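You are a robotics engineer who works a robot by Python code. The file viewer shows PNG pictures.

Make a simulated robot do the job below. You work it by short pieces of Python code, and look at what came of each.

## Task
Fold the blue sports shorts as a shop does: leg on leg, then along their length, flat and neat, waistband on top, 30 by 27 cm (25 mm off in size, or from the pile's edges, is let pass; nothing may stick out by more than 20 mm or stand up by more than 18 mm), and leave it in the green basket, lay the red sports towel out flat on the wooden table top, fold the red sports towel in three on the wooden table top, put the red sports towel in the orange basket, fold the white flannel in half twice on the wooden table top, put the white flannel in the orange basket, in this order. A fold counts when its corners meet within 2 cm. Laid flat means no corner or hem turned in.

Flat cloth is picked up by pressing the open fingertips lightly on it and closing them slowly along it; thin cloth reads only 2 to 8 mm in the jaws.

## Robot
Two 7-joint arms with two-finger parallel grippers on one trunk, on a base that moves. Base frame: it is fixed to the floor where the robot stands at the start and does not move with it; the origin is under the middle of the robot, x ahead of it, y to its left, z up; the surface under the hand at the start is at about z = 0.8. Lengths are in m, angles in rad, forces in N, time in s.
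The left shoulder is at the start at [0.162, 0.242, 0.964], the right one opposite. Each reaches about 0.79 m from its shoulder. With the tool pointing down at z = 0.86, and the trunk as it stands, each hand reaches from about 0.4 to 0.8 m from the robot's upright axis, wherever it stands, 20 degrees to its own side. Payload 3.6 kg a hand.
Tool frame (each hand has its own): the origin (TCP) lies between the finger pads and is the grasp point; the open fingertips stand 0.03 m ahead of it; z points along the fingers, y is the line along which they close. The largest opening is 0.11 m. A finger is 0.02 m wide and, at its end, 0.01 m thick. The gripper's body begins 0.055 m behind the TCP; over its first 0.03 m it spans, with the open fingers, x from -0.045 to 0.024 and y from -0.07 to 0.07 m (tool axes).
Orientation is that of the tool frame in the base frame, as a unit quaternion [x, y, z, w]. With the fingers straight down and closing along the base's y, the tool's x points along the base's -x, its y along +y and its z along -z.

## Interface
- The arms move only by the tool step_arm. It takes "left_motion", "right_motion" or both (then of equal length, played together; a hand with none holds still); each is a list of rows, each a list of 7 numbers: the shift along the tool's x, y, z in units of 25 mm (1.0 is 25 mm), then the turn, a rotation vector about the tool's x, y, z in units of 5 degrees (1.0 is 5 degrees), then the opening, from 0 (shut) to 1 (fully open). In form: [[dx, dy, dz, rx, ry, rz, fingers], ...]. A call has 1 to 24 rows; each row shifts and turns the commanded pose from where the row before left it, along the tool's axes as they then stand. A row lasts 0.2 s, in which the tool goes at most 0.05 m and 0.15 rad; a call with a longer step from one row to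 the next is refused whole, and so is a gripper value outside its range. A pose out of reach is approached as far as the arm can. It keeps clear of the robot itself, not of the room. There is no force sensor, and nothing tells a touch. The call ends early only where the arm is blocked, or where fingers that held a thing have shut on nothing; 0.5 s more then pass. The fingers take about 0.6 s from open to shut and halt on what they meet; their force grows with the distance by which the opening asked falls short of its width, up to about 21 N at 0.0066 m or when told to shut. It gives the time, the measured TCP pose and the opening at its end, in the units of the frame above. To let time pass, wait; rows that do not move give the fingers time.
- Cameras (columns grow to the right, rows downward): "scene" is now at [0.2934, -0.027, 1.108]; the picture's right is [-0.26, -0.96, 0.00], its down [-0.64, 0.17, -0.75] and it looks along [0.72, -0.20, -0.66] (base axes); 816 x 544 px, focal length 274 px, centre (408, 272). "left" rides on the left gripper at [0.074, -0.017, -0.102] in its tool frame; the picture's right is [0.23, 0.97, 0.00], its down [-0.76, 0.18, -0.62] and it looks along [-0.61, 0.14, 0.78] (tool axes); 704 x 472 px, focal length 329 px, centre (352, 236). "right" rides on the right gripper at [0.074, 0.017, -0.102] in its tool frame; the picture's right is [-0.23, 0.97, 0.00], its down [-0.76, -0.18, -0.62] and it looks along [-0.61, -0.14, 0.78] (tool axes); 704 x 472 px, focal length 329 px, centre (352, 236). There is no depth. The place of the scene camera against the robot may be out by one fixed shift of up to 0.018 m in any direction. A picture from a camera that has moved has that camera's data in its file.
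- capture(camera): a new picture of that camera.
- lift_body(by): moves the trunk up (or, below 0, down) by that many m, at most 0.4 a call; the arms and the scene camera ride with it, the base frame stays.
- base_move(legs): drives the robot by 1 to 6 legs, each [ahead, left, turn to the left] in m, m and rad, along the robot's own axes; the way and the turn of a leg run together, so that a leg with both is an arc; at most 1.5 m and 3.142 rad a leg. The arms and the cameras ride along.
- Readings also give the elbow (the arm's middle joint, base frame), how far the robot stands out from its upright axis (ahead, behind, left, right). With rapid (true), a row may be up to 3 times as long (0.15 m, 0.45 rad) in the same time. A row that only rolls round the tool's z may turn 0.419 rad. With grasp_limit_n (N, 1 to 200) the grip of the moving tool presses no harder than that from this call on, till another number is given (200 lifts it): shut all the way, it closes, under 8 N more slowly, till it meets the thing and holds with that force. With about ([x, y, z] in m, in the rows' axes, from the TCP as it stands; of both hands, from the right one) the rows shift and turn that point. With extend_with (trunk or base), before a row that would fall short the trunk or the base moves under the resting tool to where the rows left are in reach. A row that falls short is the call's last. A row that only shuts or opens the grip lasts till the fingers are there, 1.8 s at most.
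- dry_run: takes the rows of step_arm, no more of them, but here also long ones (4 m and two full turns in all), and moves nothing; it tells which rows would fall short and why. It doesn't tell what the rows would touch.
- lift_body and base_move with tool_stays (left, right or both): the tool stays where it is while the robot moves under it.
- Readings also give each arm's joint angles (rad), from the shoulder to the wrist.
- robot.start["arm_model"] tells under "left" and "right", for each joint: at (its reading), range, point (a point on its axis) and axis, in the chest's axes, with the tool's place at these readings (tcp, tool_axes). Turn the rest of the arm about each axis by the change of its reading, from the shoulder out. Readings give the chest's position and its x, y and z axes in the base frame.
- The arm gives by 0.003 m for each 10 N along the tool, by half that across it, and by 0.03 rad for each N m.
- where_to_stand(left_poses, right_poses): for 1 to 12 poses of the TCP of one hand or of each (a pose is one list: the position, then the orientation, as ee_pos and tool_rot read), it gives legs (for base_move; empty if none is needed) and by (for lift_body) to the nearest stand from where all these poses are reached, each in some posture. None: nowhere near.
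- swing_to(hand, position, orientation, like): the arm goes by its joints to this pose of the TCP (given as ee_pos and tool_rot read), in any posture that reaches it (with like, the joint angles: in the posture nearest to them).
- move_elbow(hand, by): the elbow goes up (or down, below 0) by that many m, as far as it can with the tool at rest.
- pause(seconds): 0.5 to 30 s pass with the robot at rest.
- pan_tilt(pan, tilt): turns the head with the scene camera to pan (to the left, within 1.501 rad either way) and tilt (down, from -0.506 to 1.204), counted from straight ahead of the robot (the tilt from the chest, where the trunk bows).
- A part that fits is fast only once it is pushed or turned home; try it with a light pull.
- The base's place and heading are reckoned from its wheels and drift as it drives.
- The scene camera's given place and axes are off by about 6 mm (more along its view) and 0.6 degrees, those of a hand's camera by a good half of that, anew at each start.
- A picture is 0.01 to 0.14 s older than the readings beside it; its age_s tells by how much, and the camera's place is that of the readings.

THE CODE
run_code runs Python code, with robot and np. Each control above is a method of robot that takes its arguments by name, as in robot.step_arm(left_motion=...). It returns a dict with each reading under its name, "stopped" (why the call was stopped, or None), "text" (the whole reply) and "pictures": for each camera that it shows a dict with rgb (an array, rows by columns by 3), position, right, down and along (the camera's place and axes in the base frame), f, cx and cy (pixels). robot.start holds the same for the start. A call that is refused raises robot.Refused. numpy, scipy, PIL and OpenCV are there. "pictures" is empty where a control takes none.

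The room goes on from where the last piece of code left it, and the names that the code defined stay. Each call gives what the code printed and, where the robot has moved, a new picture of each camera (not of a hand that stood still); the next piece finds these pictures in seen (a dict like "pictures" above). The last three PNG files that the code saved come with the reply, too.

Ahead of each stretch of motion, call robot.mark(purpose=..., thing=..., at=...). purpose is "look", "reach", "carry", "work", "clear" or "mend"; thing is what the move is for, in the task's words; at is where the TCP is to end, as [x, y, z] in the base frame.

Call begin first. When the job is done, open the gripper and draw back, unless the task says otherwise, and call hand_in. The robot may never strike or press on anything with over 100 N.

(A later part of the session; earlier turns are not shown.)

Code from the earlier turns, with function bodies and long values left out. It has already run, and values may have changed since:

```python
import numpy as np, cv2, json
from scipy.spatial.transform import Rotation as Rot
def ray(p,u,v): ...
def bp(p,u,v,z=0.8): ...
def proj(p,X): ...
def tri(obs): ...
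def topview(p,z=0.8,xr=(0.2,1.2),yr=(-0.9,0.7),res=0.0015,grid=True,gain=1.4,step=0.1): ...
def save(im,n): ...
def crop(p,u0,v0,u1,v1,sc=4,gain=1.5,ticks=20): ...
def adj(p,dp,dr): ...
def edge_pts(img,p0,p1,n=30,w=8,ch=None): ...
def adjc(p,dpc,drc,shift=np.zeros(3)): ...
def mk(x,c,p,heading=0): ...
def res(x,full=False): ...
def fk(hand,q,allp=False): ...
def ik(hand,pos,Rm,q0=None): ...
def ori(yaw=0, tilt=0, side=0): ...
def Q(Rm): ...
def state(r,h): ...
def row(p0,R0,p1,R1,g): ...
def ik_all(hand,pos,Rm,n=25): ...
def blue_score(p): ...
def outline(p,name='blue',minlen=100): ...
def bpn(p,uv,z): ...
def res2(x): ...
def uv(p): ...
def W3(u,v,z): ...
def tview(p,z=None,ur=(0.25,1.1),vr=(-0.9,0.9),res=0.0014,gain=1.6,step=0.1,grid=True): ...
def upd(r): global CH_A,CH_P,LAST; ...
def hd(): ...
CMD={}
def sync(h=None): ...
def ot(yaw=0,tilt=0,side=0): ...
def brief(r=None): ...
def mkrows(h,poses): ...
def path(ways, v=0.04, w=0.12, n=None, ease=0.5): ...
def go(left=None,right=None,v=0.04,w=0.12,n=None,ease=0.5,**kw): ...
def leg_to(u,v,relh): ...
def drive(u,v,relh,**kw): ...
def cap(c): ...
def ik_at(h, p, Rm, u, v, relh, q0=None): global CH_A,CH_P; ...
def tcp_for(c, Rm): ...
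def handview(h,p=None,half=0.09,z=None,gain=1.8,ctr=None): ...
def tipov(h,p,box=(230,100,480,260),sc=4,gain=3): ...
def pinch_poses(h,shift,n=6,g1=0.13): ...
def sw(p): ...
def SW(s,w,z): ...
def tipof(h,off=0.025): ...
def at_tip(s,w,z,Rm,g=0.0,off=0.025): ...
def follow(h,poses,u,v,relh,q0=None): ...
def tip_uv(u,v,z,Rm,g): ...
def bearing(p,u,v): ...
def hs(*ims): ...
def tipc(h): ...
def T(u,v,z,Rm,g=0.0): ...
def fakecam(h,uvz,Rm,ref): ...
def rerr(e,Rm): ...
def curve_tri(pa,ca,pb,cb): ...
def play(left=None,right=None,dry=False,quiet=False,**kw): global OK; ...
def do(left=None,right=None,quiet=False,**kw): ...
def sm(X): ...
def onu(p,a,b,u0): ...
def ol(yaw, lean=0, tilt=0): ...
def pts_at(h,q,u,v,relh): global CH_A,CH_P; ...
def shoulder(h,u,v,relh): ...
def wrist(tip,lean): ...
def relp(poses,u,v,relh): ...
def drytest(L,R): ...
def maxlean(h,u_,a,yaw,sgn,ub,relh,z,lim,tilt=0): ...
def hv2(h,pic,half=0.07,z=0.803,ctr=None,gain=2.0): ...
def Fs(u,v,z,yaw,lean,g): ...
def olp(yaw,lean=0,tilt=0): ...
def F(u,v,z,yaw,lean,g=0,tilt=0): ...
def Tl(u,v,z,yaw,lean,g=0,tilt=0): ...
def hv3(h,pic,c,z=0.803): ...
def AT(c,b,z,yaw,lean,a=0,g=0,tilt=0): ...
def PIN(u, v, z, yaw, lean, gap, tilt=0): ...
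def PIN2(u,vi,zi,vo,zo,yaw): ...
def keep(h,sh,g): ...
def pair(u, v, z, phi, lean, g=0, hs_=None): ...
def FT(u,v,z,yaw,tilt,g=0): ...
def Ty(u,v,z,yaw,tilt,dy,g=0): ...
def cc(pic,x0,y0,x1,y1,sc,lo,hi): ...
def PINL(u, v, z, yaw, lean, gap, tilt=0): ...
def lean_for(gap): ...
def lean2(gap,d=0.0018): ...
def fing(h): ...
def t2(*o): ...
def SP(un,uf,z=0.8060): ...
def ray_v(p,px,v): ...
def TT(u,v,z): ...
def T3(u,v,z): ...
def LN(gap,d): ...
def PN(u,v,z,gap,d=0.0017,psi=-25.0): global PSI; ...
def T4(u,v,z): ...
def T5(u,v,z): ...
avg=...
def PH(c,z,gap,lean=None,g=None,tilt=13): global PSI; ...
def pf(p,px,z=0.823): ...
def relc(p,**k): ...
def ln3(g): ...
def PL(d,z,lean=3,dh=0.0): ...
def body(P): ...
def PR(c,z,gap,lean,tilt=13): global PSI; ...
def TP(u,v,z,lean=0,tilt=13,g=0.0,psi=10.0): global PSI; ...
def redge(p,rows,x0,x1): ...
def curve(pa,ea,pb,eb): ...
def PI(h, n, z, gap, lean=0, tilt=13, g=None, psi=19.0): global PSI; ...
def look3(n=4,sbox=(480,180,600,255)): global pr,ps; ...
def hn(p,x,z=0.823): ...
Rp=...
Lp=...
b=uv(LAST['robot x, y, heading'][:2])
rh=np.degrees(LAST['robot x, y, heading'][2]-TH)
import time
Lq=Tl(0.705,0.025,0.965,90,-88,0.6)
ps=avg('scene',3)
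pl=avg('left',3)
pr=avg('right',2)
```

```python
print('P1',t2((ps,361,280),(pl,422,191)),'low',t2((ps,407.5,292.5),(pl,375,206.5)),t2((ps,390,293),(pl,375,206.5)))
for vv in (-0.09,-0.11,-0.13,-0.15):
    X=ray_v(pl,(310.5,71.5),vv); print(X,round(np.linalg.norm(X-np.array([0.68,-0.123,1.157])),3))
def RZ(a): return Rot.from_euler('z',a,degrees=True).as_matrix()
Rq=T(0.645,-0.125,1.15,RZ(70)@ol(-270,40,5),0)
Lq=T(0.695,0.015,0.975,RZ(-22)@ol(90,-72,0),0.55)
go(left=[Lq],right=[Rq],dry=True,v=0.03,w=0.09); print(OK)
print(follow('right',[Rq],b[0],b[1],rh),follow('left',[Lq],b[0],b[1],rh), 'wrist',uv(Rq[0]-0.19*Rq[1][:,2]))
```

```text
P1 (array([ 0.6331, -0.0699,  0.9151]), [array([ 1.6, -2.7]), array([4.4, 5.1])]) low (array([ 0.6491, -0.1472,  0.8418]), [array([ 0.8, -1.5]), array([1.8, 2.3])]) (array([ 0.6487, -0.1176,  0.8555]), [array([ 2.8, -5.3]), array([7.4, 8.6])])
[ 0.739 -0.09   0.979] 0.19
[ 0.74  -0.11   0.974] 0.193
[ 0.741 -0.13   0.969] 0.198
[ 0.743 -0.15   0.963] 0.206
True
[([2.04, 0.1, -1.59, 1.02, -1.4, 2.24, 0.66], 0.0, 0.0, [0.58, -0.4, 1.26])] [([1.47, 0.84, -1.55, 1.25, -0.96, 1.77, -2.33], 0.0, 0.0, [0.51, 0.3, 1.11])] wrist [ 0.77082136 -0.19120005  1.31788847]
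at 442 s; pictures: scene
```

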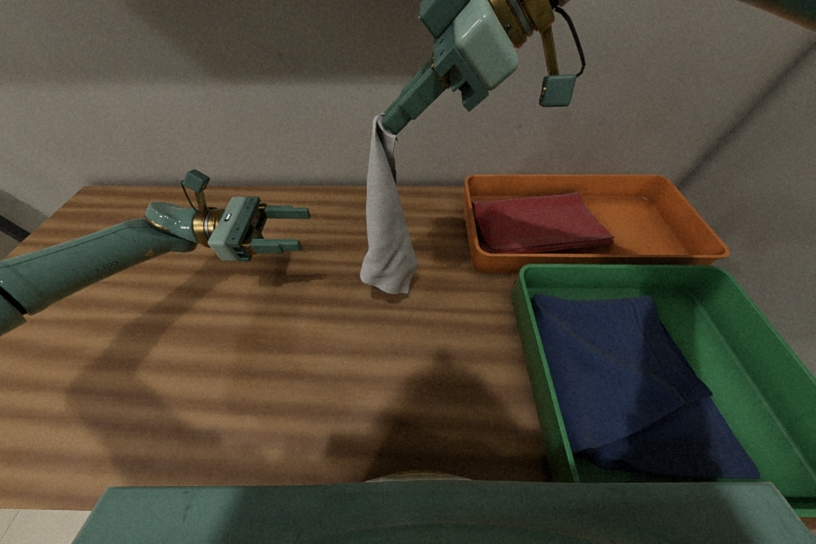

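```python
Rq=T(0.615,-0.135,1.15,RZ(85)@ol(-270,36,5),0)
Lq=T(0.675,0.015,0.985,RZ(-32)@ol(90,-72,0),0.55)
print(follow('right',[Rq],b[0],b[1],rh),follow('left',[Lq],b[0],b[1],rh), 'wrist',uv(Rq[0]-0.19*Rq[1][:,2]))
robot.mark(purpose='reach',thing='white flannel',at=[float(x) for x in Lq[0]])
do(left=[Lq],right=[Rq],v=0.03,w=0.10)
time.sleep(3.0)
ps=avg('scene',3); pl=avg('left',3); pr=avg('right',2)
save(crop(pl,160,0,520,280,sc=3,gain=1.5,ticks=20),'l.png')
save(crop(ps,260,90,480,350,sc=4,gain=1.4),'s.png')
```

```text
[([2.11, 0.08, -1.66, 1.12, -1.43, 2.32, 0.42], 0.0, 0.0, [0.57, -0.4, 1.28])] [([1.53, 0.79, -1.61, 1.21, -1.06, 1.98, -2.48], 0.0, 0.0, [0.52, 0.28, 1.12])] wrist [ 0.74165933 -0.16532876  1.32730646]
left uv [0.6903 0.0395 0.9947] err mm [0.2 0.3 0.4] rot err [0.  0.2 0. ] gap 0.0622 q [1.49, 0.79, -1.54, 1.21, -1.11, 2.0, -2.45] elbow [0.52 0.28 1.11]
right uv [ 0.6327 -0.139   1.1741] err mm [ 0.4  0.1 -0.1] rot err [ 0.2 -0.3  0.1] gap 0.0012 q [2.12, 0.08, -1.66, 1.13, -1.42, 2.31, 0.43] elbow [ 0.57 -0.4   1.29]
t 446.1 base uv [ 0.2041 -0.1597] rel heading -0.03 chest z 1.1722 stopped None
at 446 s; pictures: scene, right, left, l.png, s.png
```

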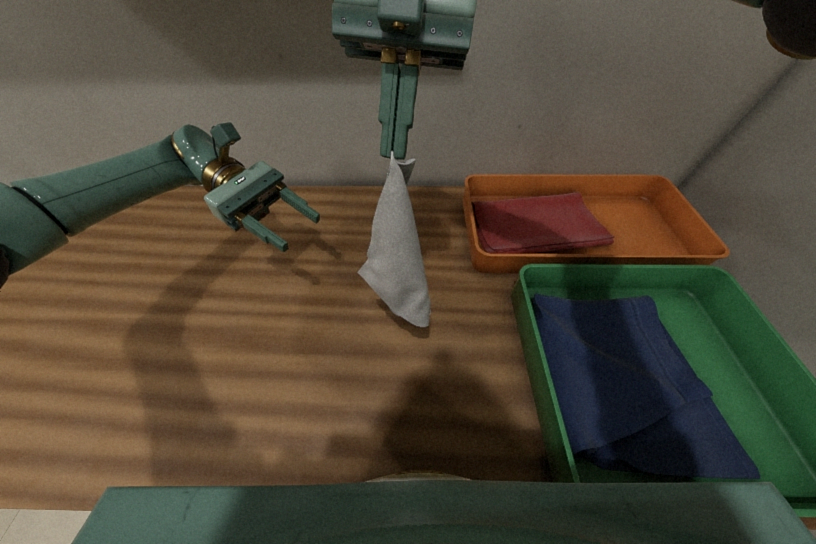

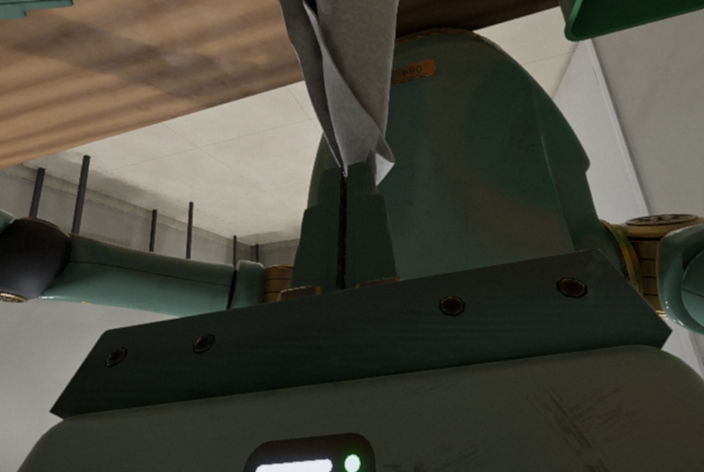

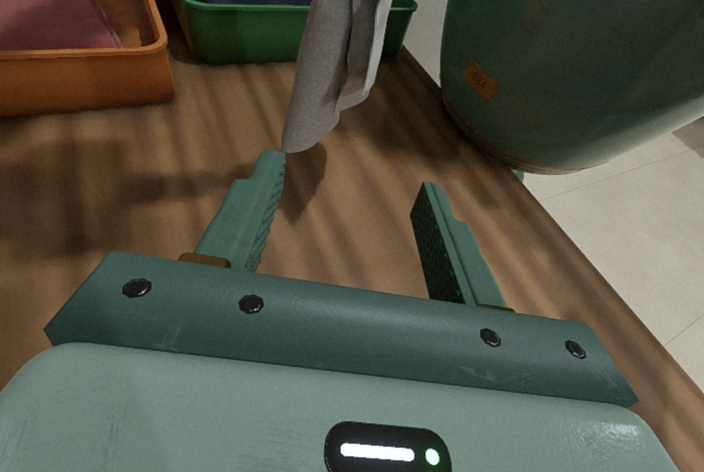

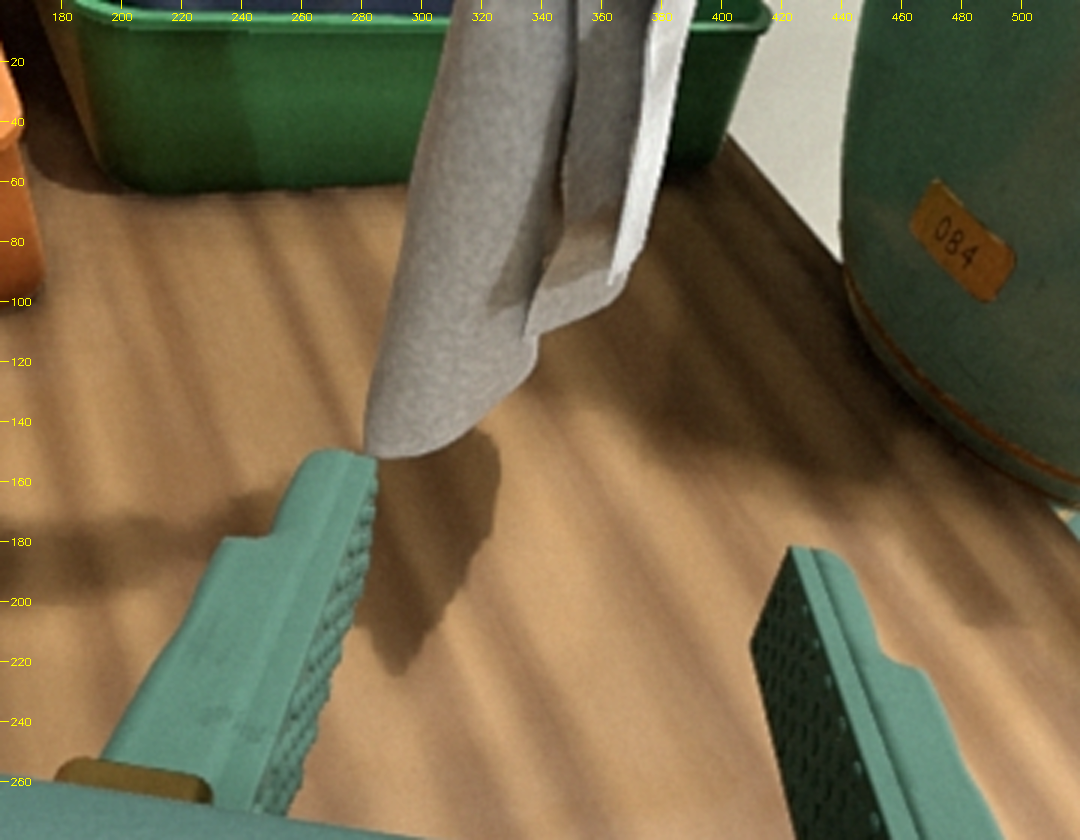

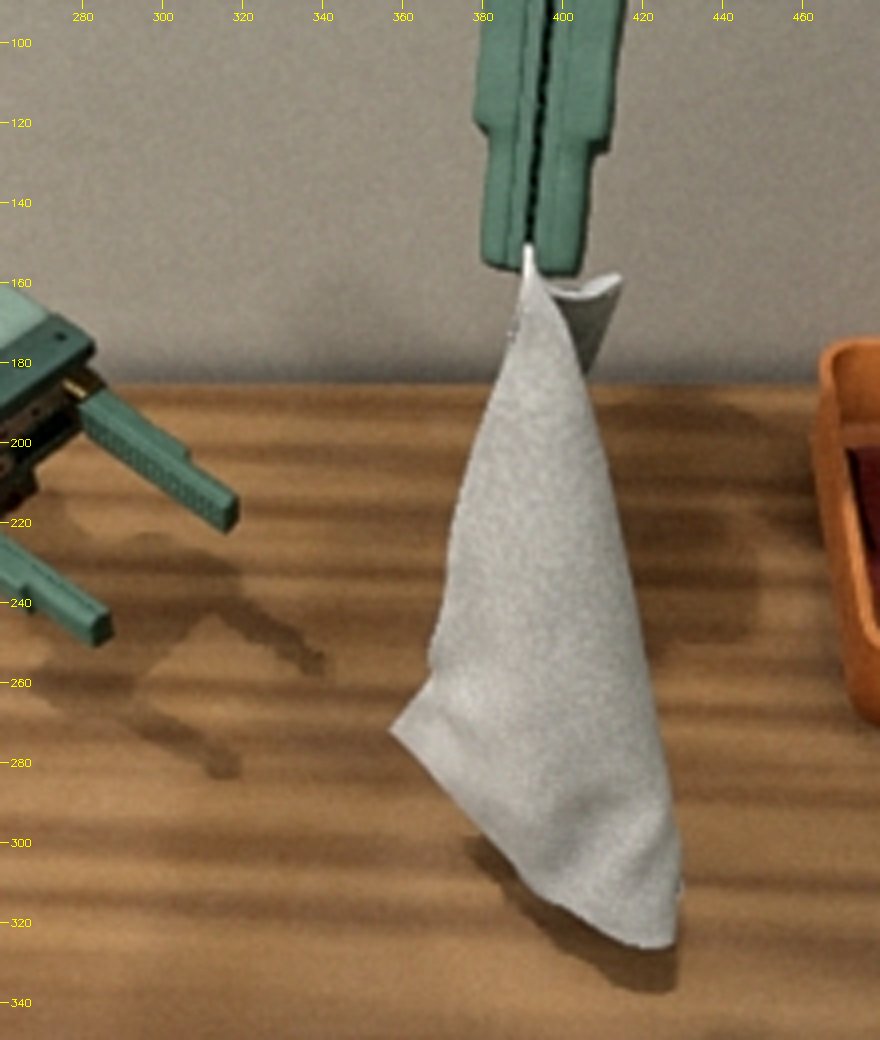

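```python
S=[]
for i in range(4):
    S.append((cap('scene'),cap('left'))); time.sleep(0.25)
save(np.hstack([crop(s,345,235,405,325,sc=5,gain=1.4,ticks=10) for s,l in S]),'s.png')
save(np.hstack([crop(l,330,0,410,130,sc=4,gain=1.4,ticks=10) for s,l in S]),'l.png')
ps,pl=S[-1]
for uu in np.arange(0.59,0.67,0.01):
    o,d=ray(ps,357,271.5); t=(uu-uv(o)[0])/uv(d)[0]; X=o+t*d
    print(np.round(uv(X),3),np.round(proj(pl,X),0),round(np.linalg.norm(uv(X)-np.array([0.607,-0.134,1.156])),3))
for uu in np.arange(0.57,0.65,0.01):
    o,d=ray(ps,391,312); t=(uu-uv(o)[0])/uv(d)[0]; X=o+t*d
    print('low',np.round(uv(X),3),np.round(proj(pl,X),0))
```

```text
[ 0.59  -0.078  0.993] [403.  48.] 0.173
[ 0.6   -0.074  0.979] [387.  72.] 0.187
[ 0.61  -0.071  0.965] [371.  95.] 0.201
[ 0.62  -0.068  0.951] [356. 117.] 0.216
[ 0.63  -0.064  0.937] [342. 138.] 0.231
[ 0.64  -0.061  0.923] [328. 158.] 0.246
[ 0.65  -0.058  0.909] [315. 176.] 0.262
[ 0.66  -0.054  0.895] [303. 194.] 0.278
[ 0.67  -0.051  0.881] [291. 212.] 0.294
low [ 0.57  -0.12   0.909] [366. 112.]
low [ 0.58  -0.118  0.889] [352. 131.]
low [ 0.59  -0.117  0.869] [340. 149.]
low [ 0.6   -0.115  0.85 ] [329. 165.]
low [ 0.61  -0.114  0.83 ] [318. 181.]
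low [ 0.62  -0.112  0.81 ] [308. 196.]
low [ 0.63  -0.111  0.791] [299. 210.]
low [ 0.64  -0.109  0.771] [290. 223.]
low [ 0.65  -0.107  0.751] [281. 235.]
at 446 s; pictures: s.png, l.png
```

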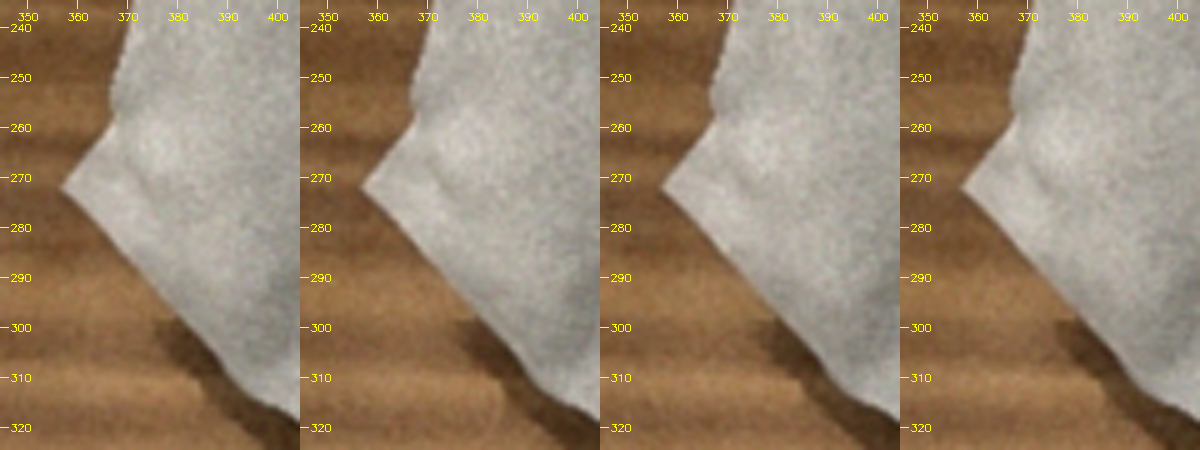

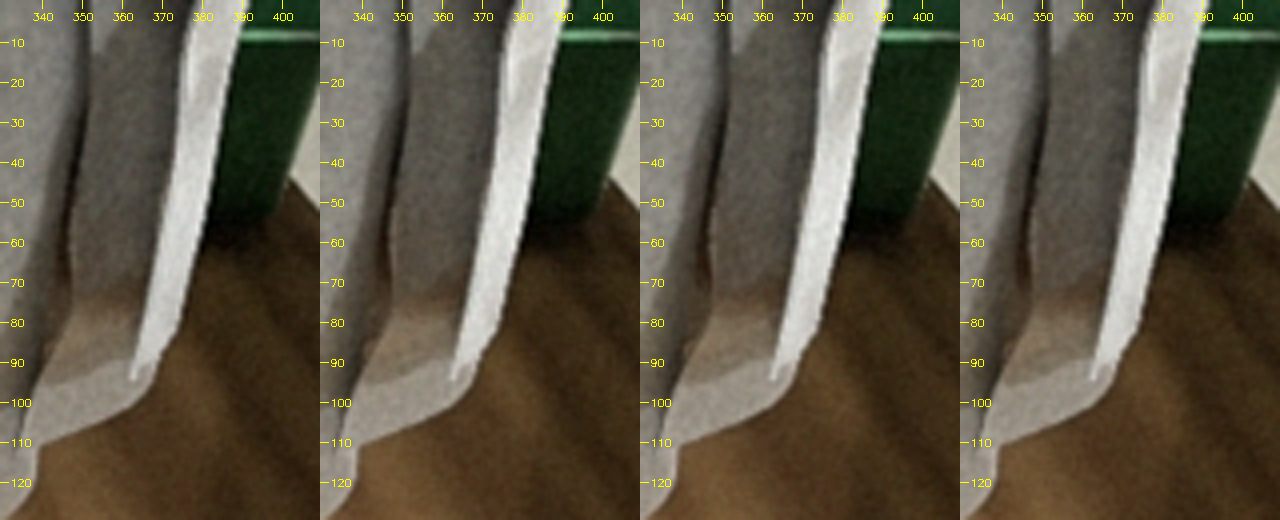

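```python
C3,e=t2((ps,357,271.8),(pl,362.5,94.7)); print(C3,e)
RL=RZ(-32)@ol(90,-72,0)
def LG(dz,dx=0.006,dy=0.0,gap=0.036,g=None):
    tip=W3(*C3)+RL[:,2]*dz+RL[:,0]*dx+RL[:,1]*dy
    return (tip-0.03*RL[:,2],RL,gap/0.11 if g is None else g)
print('tool x',np.round(uv(RL[:,0]),2),'y',np.round(uv(RL[:,1]),2),'z',np.round(uv(RL[:,2]),2))
robot.mark(purpose='reach',thing='white flannel',at=[float(x) for x in LG(0.014)[0]])
do(left=[LG(-0.05,gap=0.045),LG(-0.012)],v=0.02)
ps=avg('scene',3); pl=avg('left',3)
save(crop(pl,220,20,480,280,sc=4,gain=1.5,ticks=20),'l.png')
save(crop(ps,300,210,440,335,sc=7,gain=1.4,ticks=10),'s.png')
```

```text
[ 0.6131 -0.0722  0.9631] [array([ 1.3, -1.2]), array([3.1, 2.4])]
tool x [-0.16 -0.26  0.95] y [-0.85  0.53  0.  ] z [-0.5  -0.81 -0.31]
left uv [ 0.6327 -0.0394  0.9822] err mm [-0.6  0.5  0.4] rot err [-0.1  0.1 -0. ] gap 0.0362 q [1.41, 0.82, -1.5, 1.58, -0.97, 1.57, -2.13] elbow [0.51 0.29 1.1 ]
right uv [ 0.6328 -0.139   1.174 ] err mm [ 0.5  0.2 -0.2] rot err [ 0.1 -0.2 -0.1] gap 0.0012 q [2.12, 0.08, -1.66, 1.13, -1.42, 2.31, 0.43] elbow [ 0.57 -0.4   1.29]
t 448.1 base uv [ 0.2041 -0.1597] rel heading -0.03 chest z 1.1722 stopped None
at 448 s; pictures: scene, left, l.png, s.png
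```

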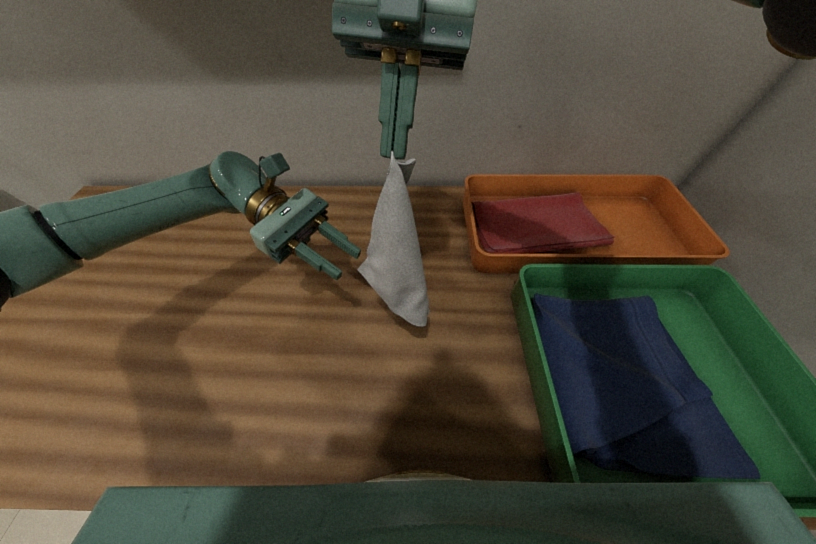

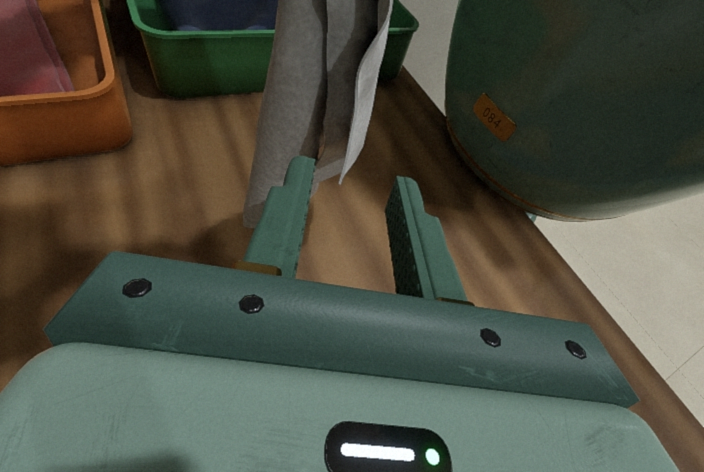

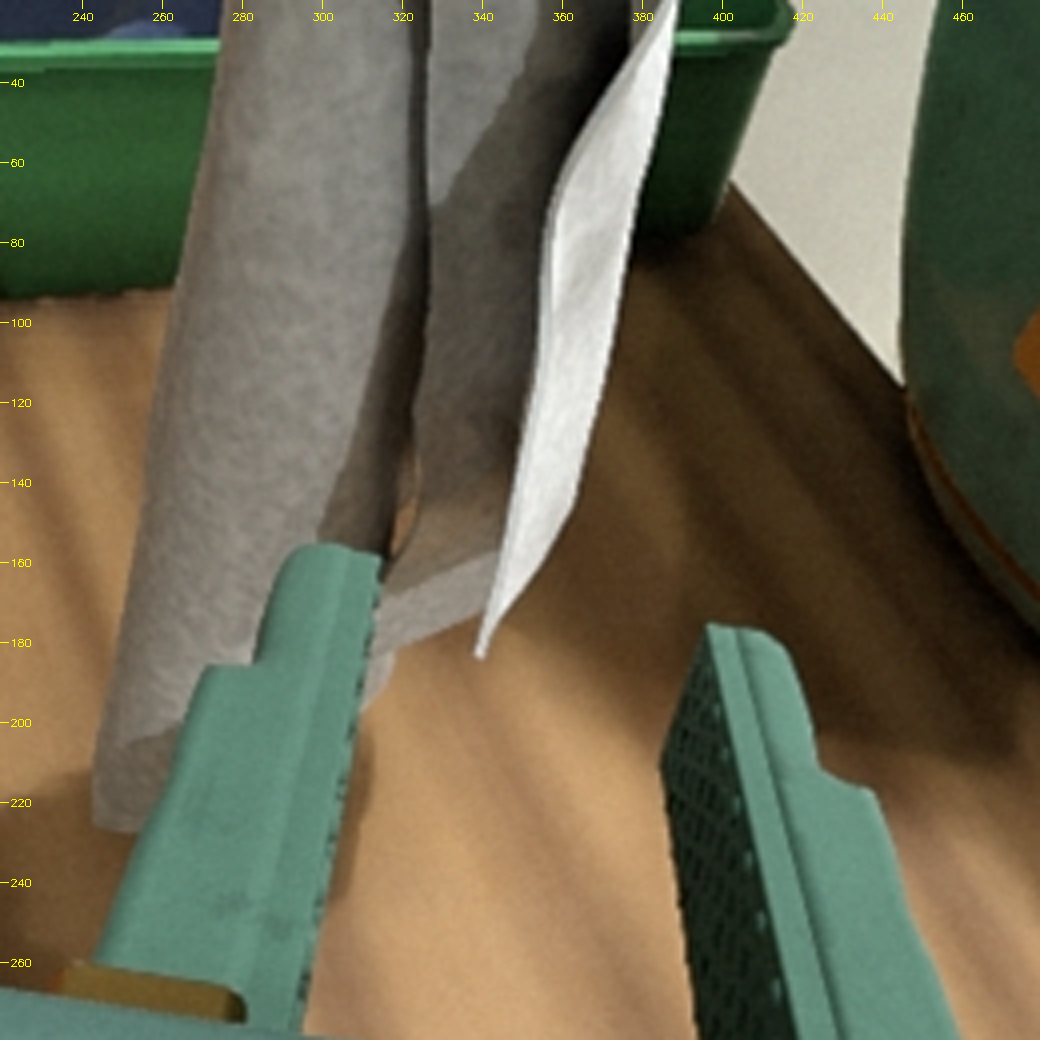

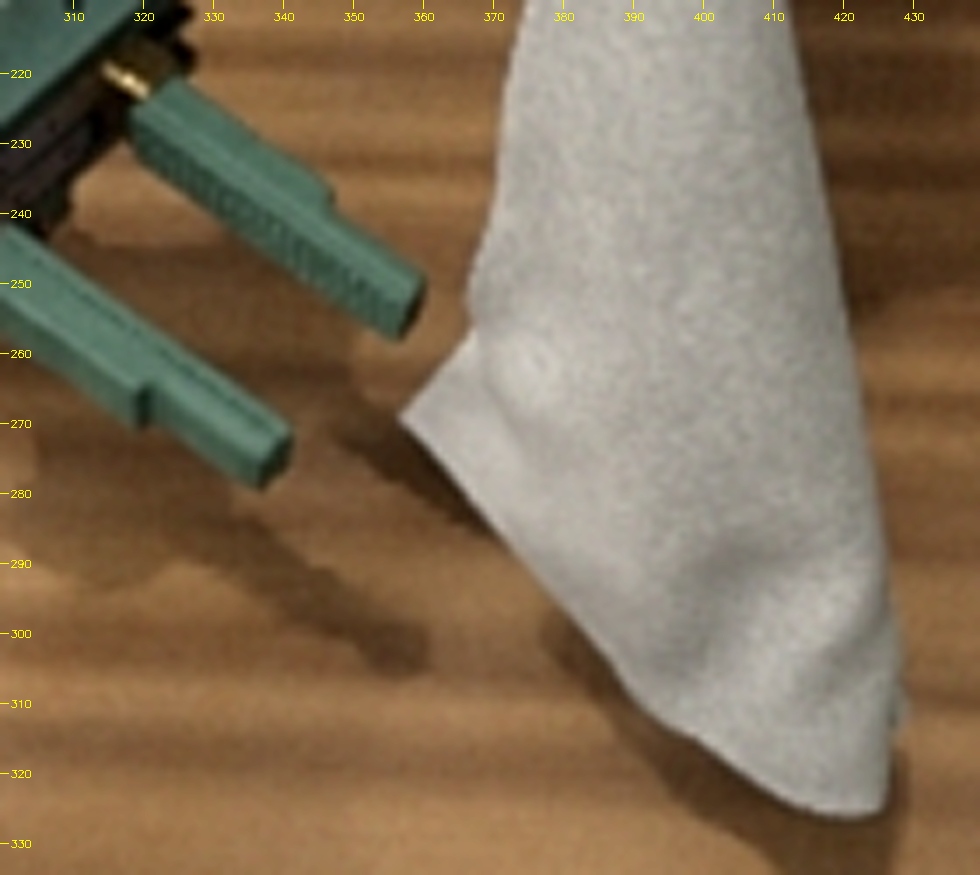

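```python
C4,e=t2((ps,356.3,268.8),(pl,339.2,184.5)); print(C4,e, 'in tool mm',np.round(RL.T@(W3(*C4)-(CMD['left'][0]+0.03*RL[:,2]))*1000,1))
C3=C4
do(left=[LG(0.013,gap=0.030)],v=0.012,quiet=True)
pl0=cap('left')
play(left=[LG(0.013,g=0.12),LG(0.013,g=0.0),LG(0.013,g=0.0)])
ps=avg('scene',3); pl=avg('left',3)
save(np.hstack([crop(pl0,260,80,440,280,sc=4,gain=1.5),crop(pl,260,80,440,280,sc=4,gain=1.5)]),'l.png')
save(crop(ps,300,210,440,335,sc=7,gain=1.4,ticks=10),'s.png')
```

```text
[ 0.6167 -0.0714  0.9655] [array([ 1.5, -1.1]), array([4.7, 3.5])] in tool mm [-4.5 -2.6  8.8]
left uv [ 0.6241 -0.0595  0.9764] err mm [-0.2 -0.2 -0.1] rot err [-0.1  0.2 -0.1] gap 0.0018 q [1.38, 0.8, -1.5, 1.62, -0.96, 1.49, -2.08] elbow [0.51 0.28 1.09]
right uv [ 0.6329 -0.139   1.174 ] err mm [ 0.6  0.1 -0.2] rot err [ 0.1 -0.2 -0.1] gap 0.0012 q [2.12, 0.08, -1.66, 1.13, -1.42, 2.31, 0.43] elbow [ 0.57 -0.4   1.29]
t 450.5 base uv [ 0.2041 -0.1597] rel heading -0.03 chest z 1.1721 stopped None
at 451 s; pictures: scene, left, l.png, s.png
```

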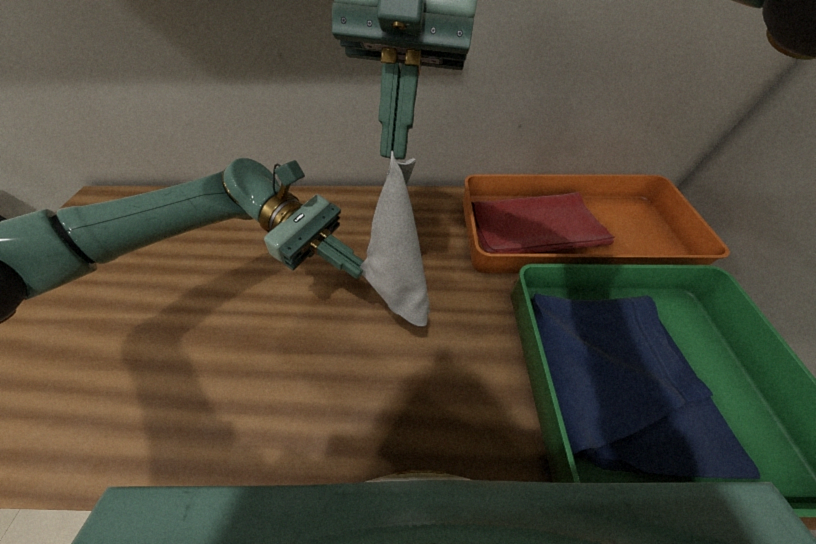

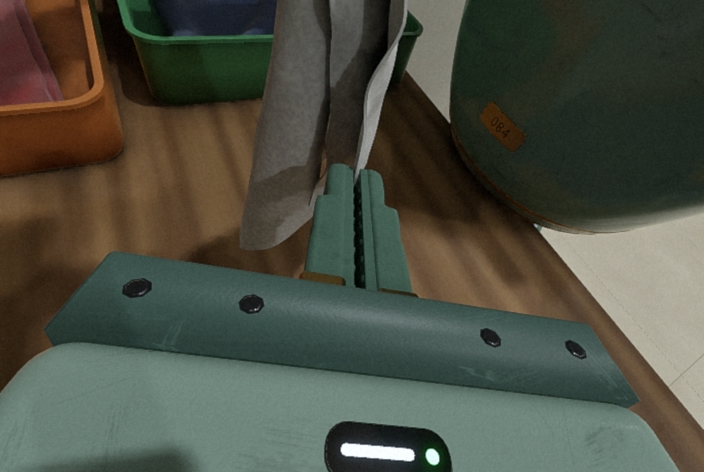

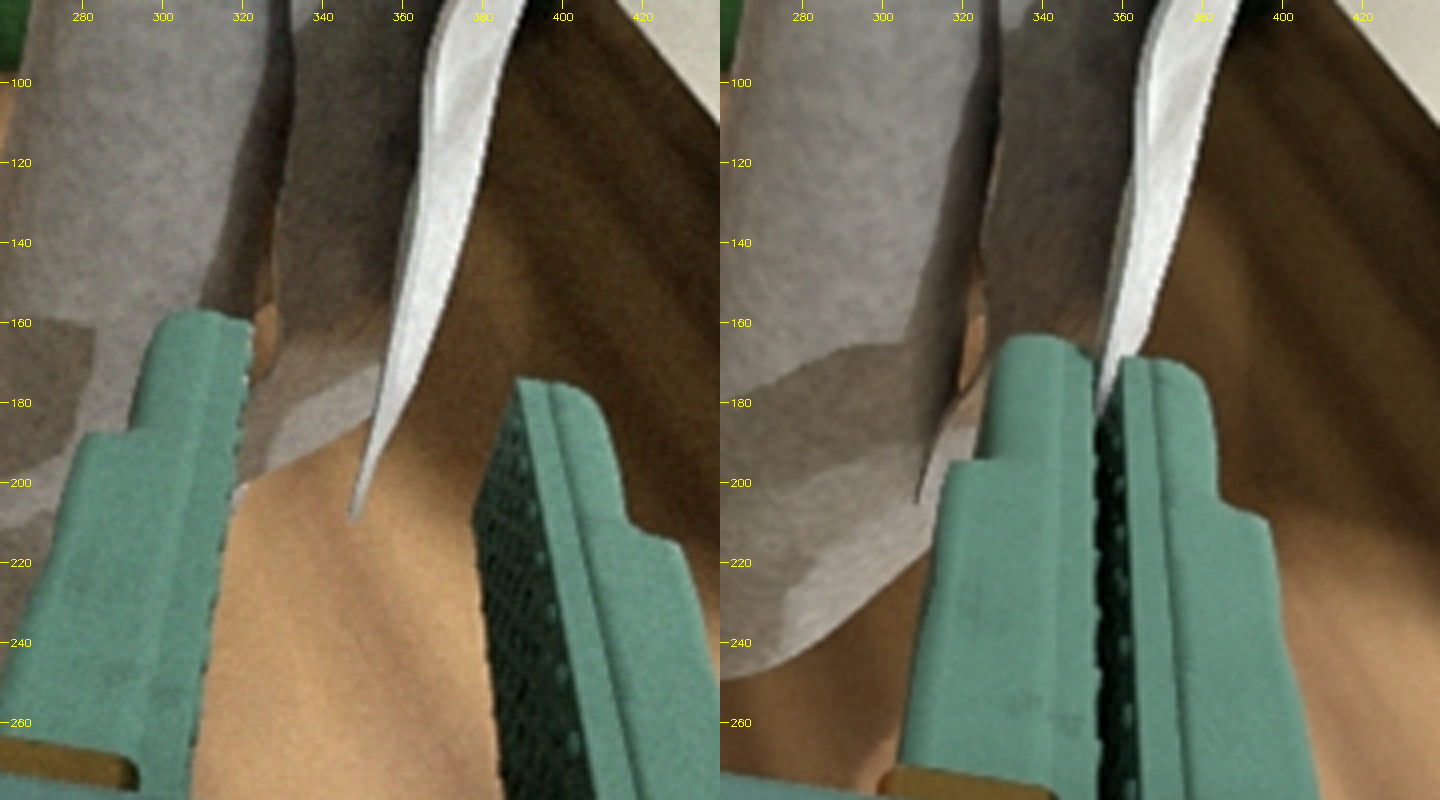

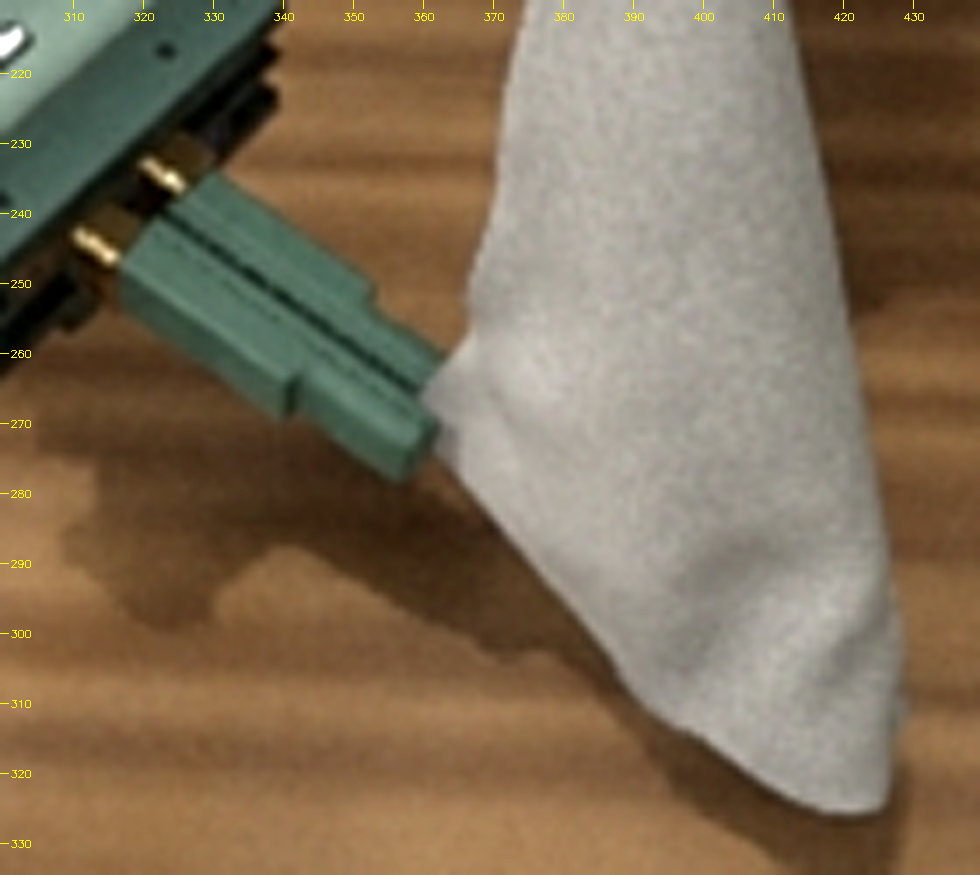

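```python
Rp=[T(0.617,-0.138,1.142,RZ(62)@ol(-270,28,4),0),T(0.62,-0.142,1.118,RZ(30)@ol(-270,18,2),0),T(0.62,-0.145,1.085,ol(-270,10,0),0)]
Lp=[T(0.612,-0.035,0.980,RZ(-24)@ol(90,-58,0),0),T(0.617,0.030,1.025,RZ(-12)@ol(90,-38,0),0),T(0.62,0.062,1.085,ol(90,-15,0),0)]
P_=path({'left':Lp,'right':Rp},0.025,0.11)
print(np.round([np.linalg.norm((a[0]+a[1][:,2]*0.03)-(c_[0]+c_[1][:,2]*0.03)) for a,c_ in zip(P_['left'],P_['right'])],3))
robot.mark(purpose='work',thing='white flannel',at=[float(x) for x in Lp[-1][0]])
do(left=Lp,right=Rp,v=0.025,w=0.11)
time.sleep(2.0)
ps=avg('scene',3); pl=avg('left',3); pr=avg('right',3)
save(crop(ps,160,60,520,380,sc=3,gain=1.4),'s.png')
```

```text
[0.191 0.191 0.192 0.192 0.192 0.193 0.193 0.194 0.195 0.196 0.197 0.198
 0.2   0.203 0.205 0.207]
left uv [0.6205 0.0699 1.1143] err mm [0.5 0.1 0.3] rot err [-0.2 -0.1  0.1] gap 0.0018 q [2.11, 1.08, -1.58, 2.05, -1.72, 1.87, -1.14] elbow [0.45 0.34 1.23]
right uv [ 0.621  -0.1499  1.1149] err mm [1.  0.3 0.4] rot err [-0.1 -0.2 -0.1] gap 0.0012 q [2.16, 0.3, -1.63, 1.78, -1.64, 1.65, 2.54] elbow [ 0.56 -0.47  1.3 ]
t 454.1 base uv [ 0.2041 -0.1597] rel heading -0.03 chest z 1.1717 stopped None
at 457 s; pictures: scene, right, left, s.png
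```

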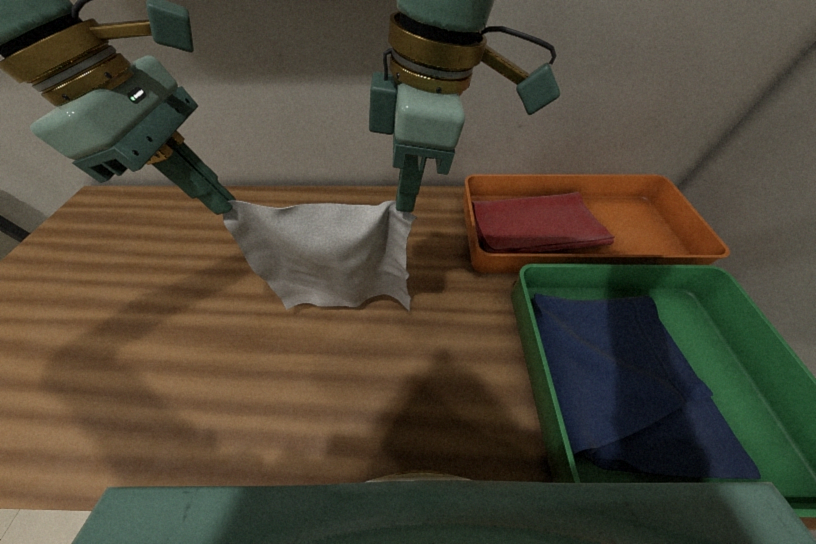

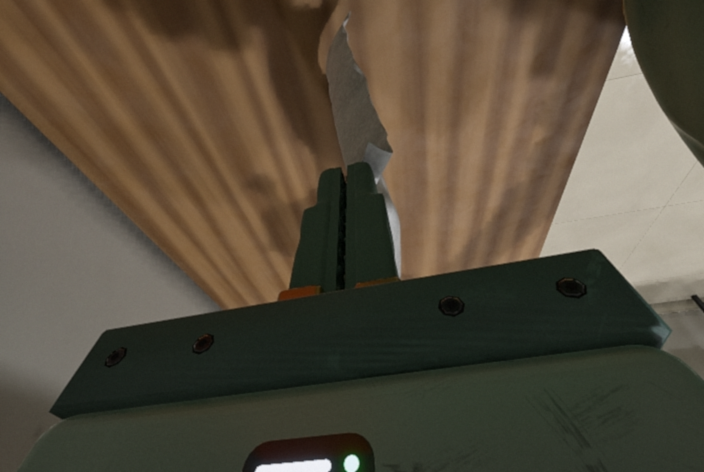

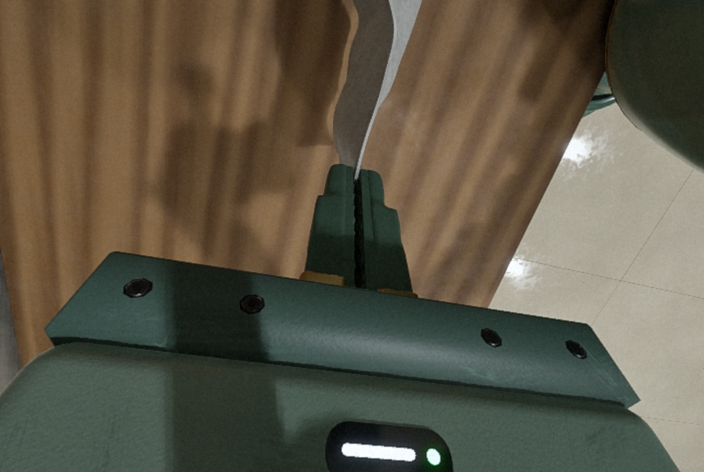

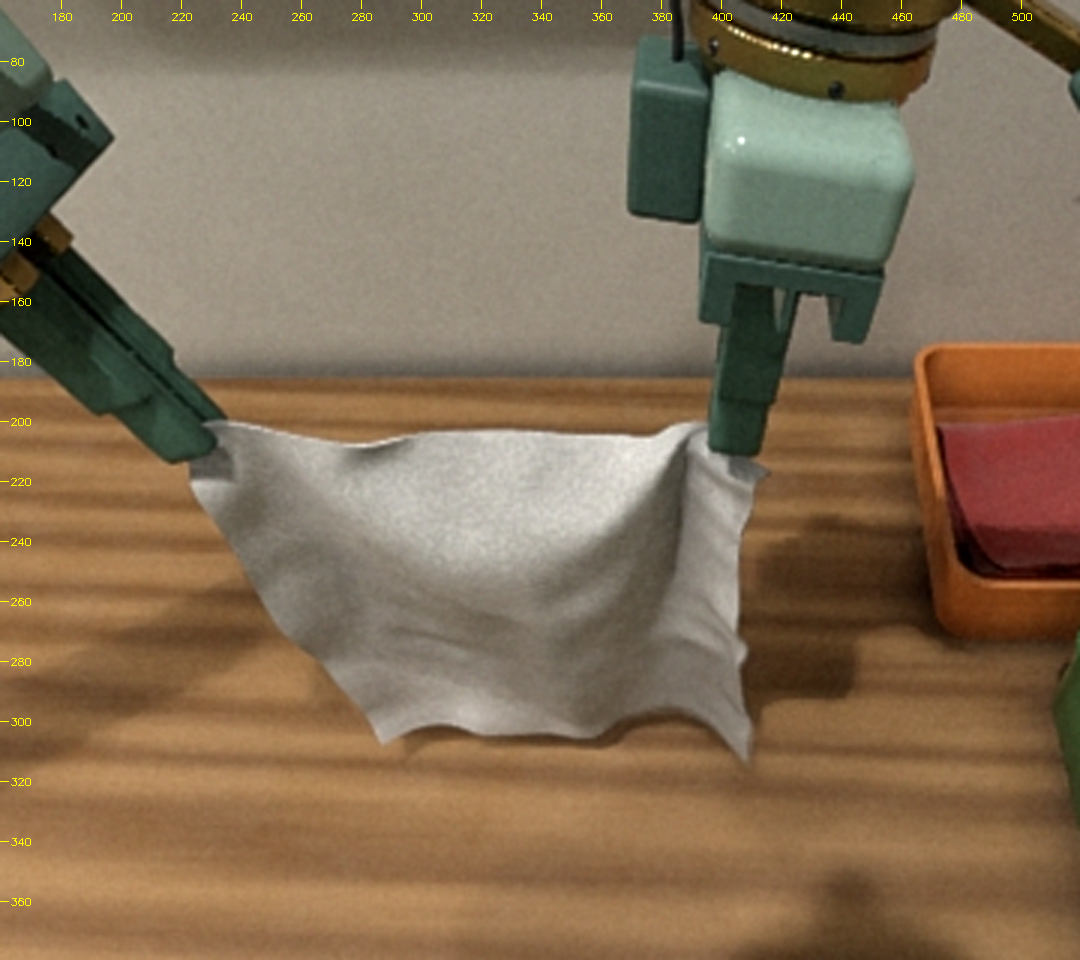

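```python
print([np.round(uv(bp(ps,*x,0.835)),3) for x in [(287,307),(408.5,313.5),(340,305)]])
VR,VL=-0.147,0.065
def PAIR(u,z,ll=-12,lr=6,tilt=0,dl=0.0,dr=0.0,vl=None,vr=None,g=0.0):
    return (T(u+dl,VL if vl is None else vl,z,ol(90,ll,tilt),g),T(u+dr,VR if vr is None else vr,z,ol(-270,lr,tilt),g))
W=[PAIR(0.603,1.052,-14,9),PAIR(0.635,1.012,-13,8),PAIR(0.690,0.958,-12,7),PAIR(0.742,0.912,-12,6)]
W2=[PAIR(0.69,0.912),PAIR(0.64,0.882),PAIR(0.603,0.842),PAIR(0.588,0.806)]
go(left=[w[0] for w in W+W2],right=[w[1] for w in W+W2],dry=True,v=0.02); print(OK)
if OK:
    robot.mark(purpose='work',thing='white flannel',at=[float(x) for x in W2[-1][0][0]])
    do(left=[w[0] for w in W],right=[w[1] for w in W],v=0.018)
    ps=avg('scene',6); pl=avg('left',3); pr=avg('right',3)
    save(crop(ps,230,200,470,380,sc=5,gain=1.4),'s.png')
    save(tview(ps,0.802,(0.52,0.80),(-0.24,0.14),res=0.0004,step=0.05,gain=1.4),'t.png')
```

```text
[array([0.621, 0.087, 0.835]), array([ 0.604, -0.147,  0.835]), array([ 0.624, -0.015,  0.835])]
True
left uv [0.7418 0.071  0.9415] err mm [-0.2 -0.3  0.2] rot err [-0.2 -0.   0.1] gap 0.0018 q [1.76, 0.82, -1.74, 1.6, -1.84, 1.51, -1.26] elbow [0.52 0.29 1.17]
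right uv [ 0.7427 -0.1493  0.9422] err mm [0.7 0.8 0.4] rot err [ 0.1 -0.1 -0. ] gap 0.0012 q [1.83, 0.12, -1.86, 1.28, -1.77, 1.47, 2.26] elbow [ 0.6  -0.41  1.19]
t 461.5 base uv [ 0.2041 -0.1597] rel heading -0.03 chest z 1.1729 stopped None
at 462 s; pictures: scene, right, left, s.png, t.png
```

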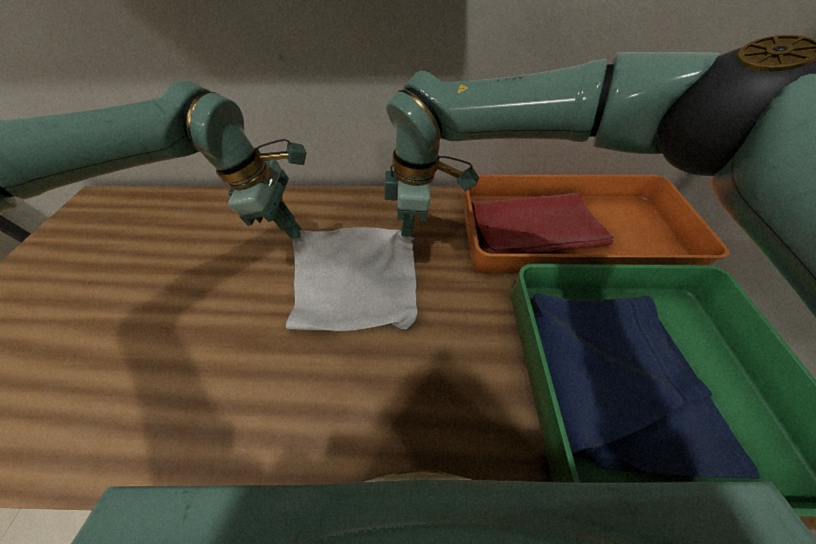

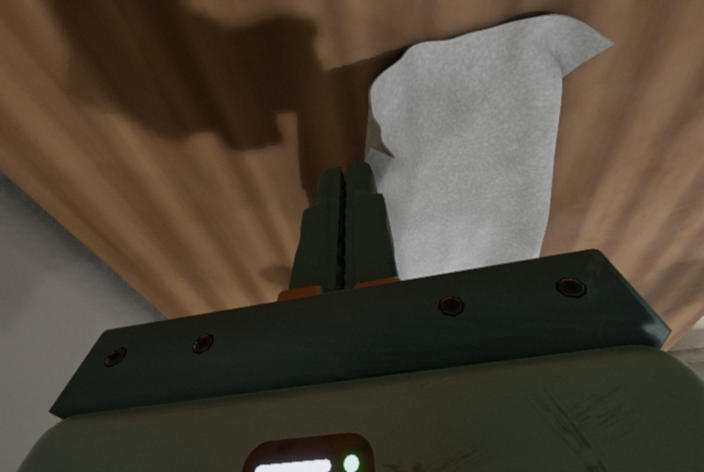

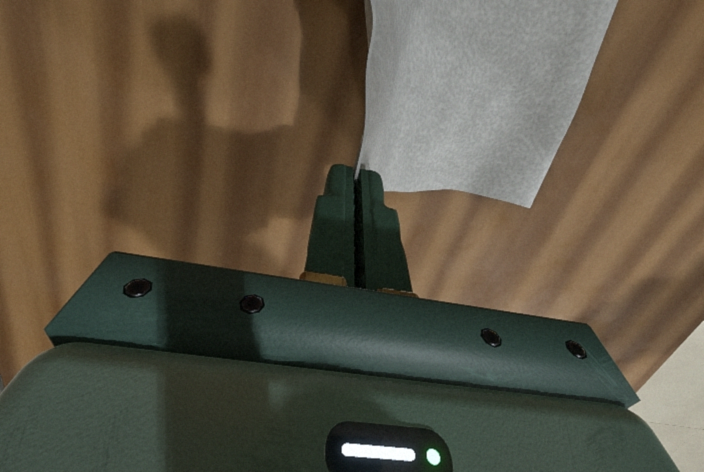

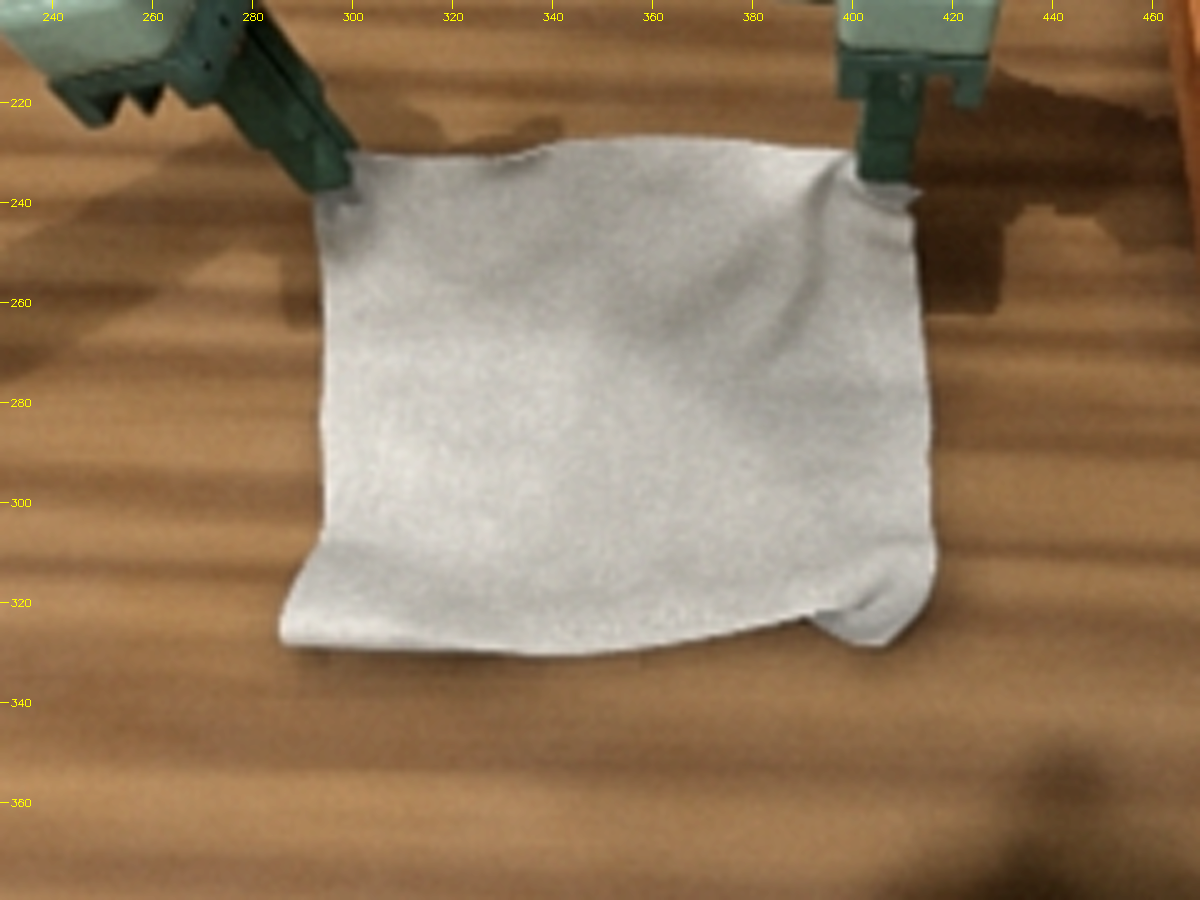

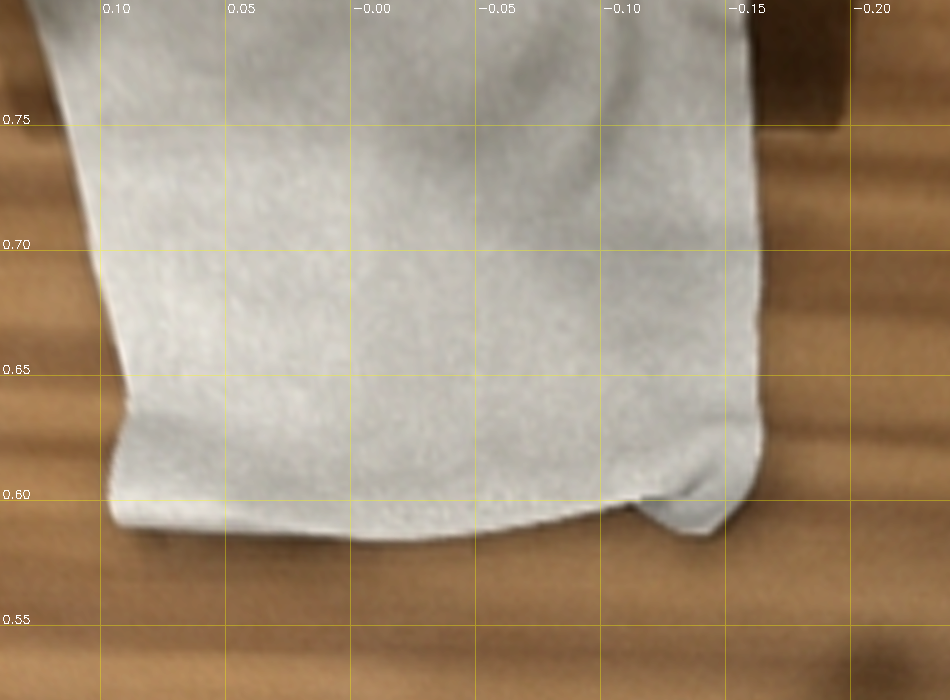

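```python
ps=avg('scene',12)
save(np.hstack([cc(ps,275,295,335,345,11,60,230),cc(ps,370,295,430,345,11,60,230)]),'s.png')
save(crop(pr,350,0,640,280,sc=4,gain=1.5),'r.png')
print('left corner',t2((pr,613,44),(pl,530,208.5)),np.round(proj(ps,W3(*t2((pr,613,44),(pl,530,208.5))[0])),1))
```

```text
left corner (array([-0.1979,  0.3527, -0.3273]), [array([9.1, 2.7]), array([-5.9, -4.5])]) [278.3 655. ]
at 462 s; pictures: s.png, r.png
```

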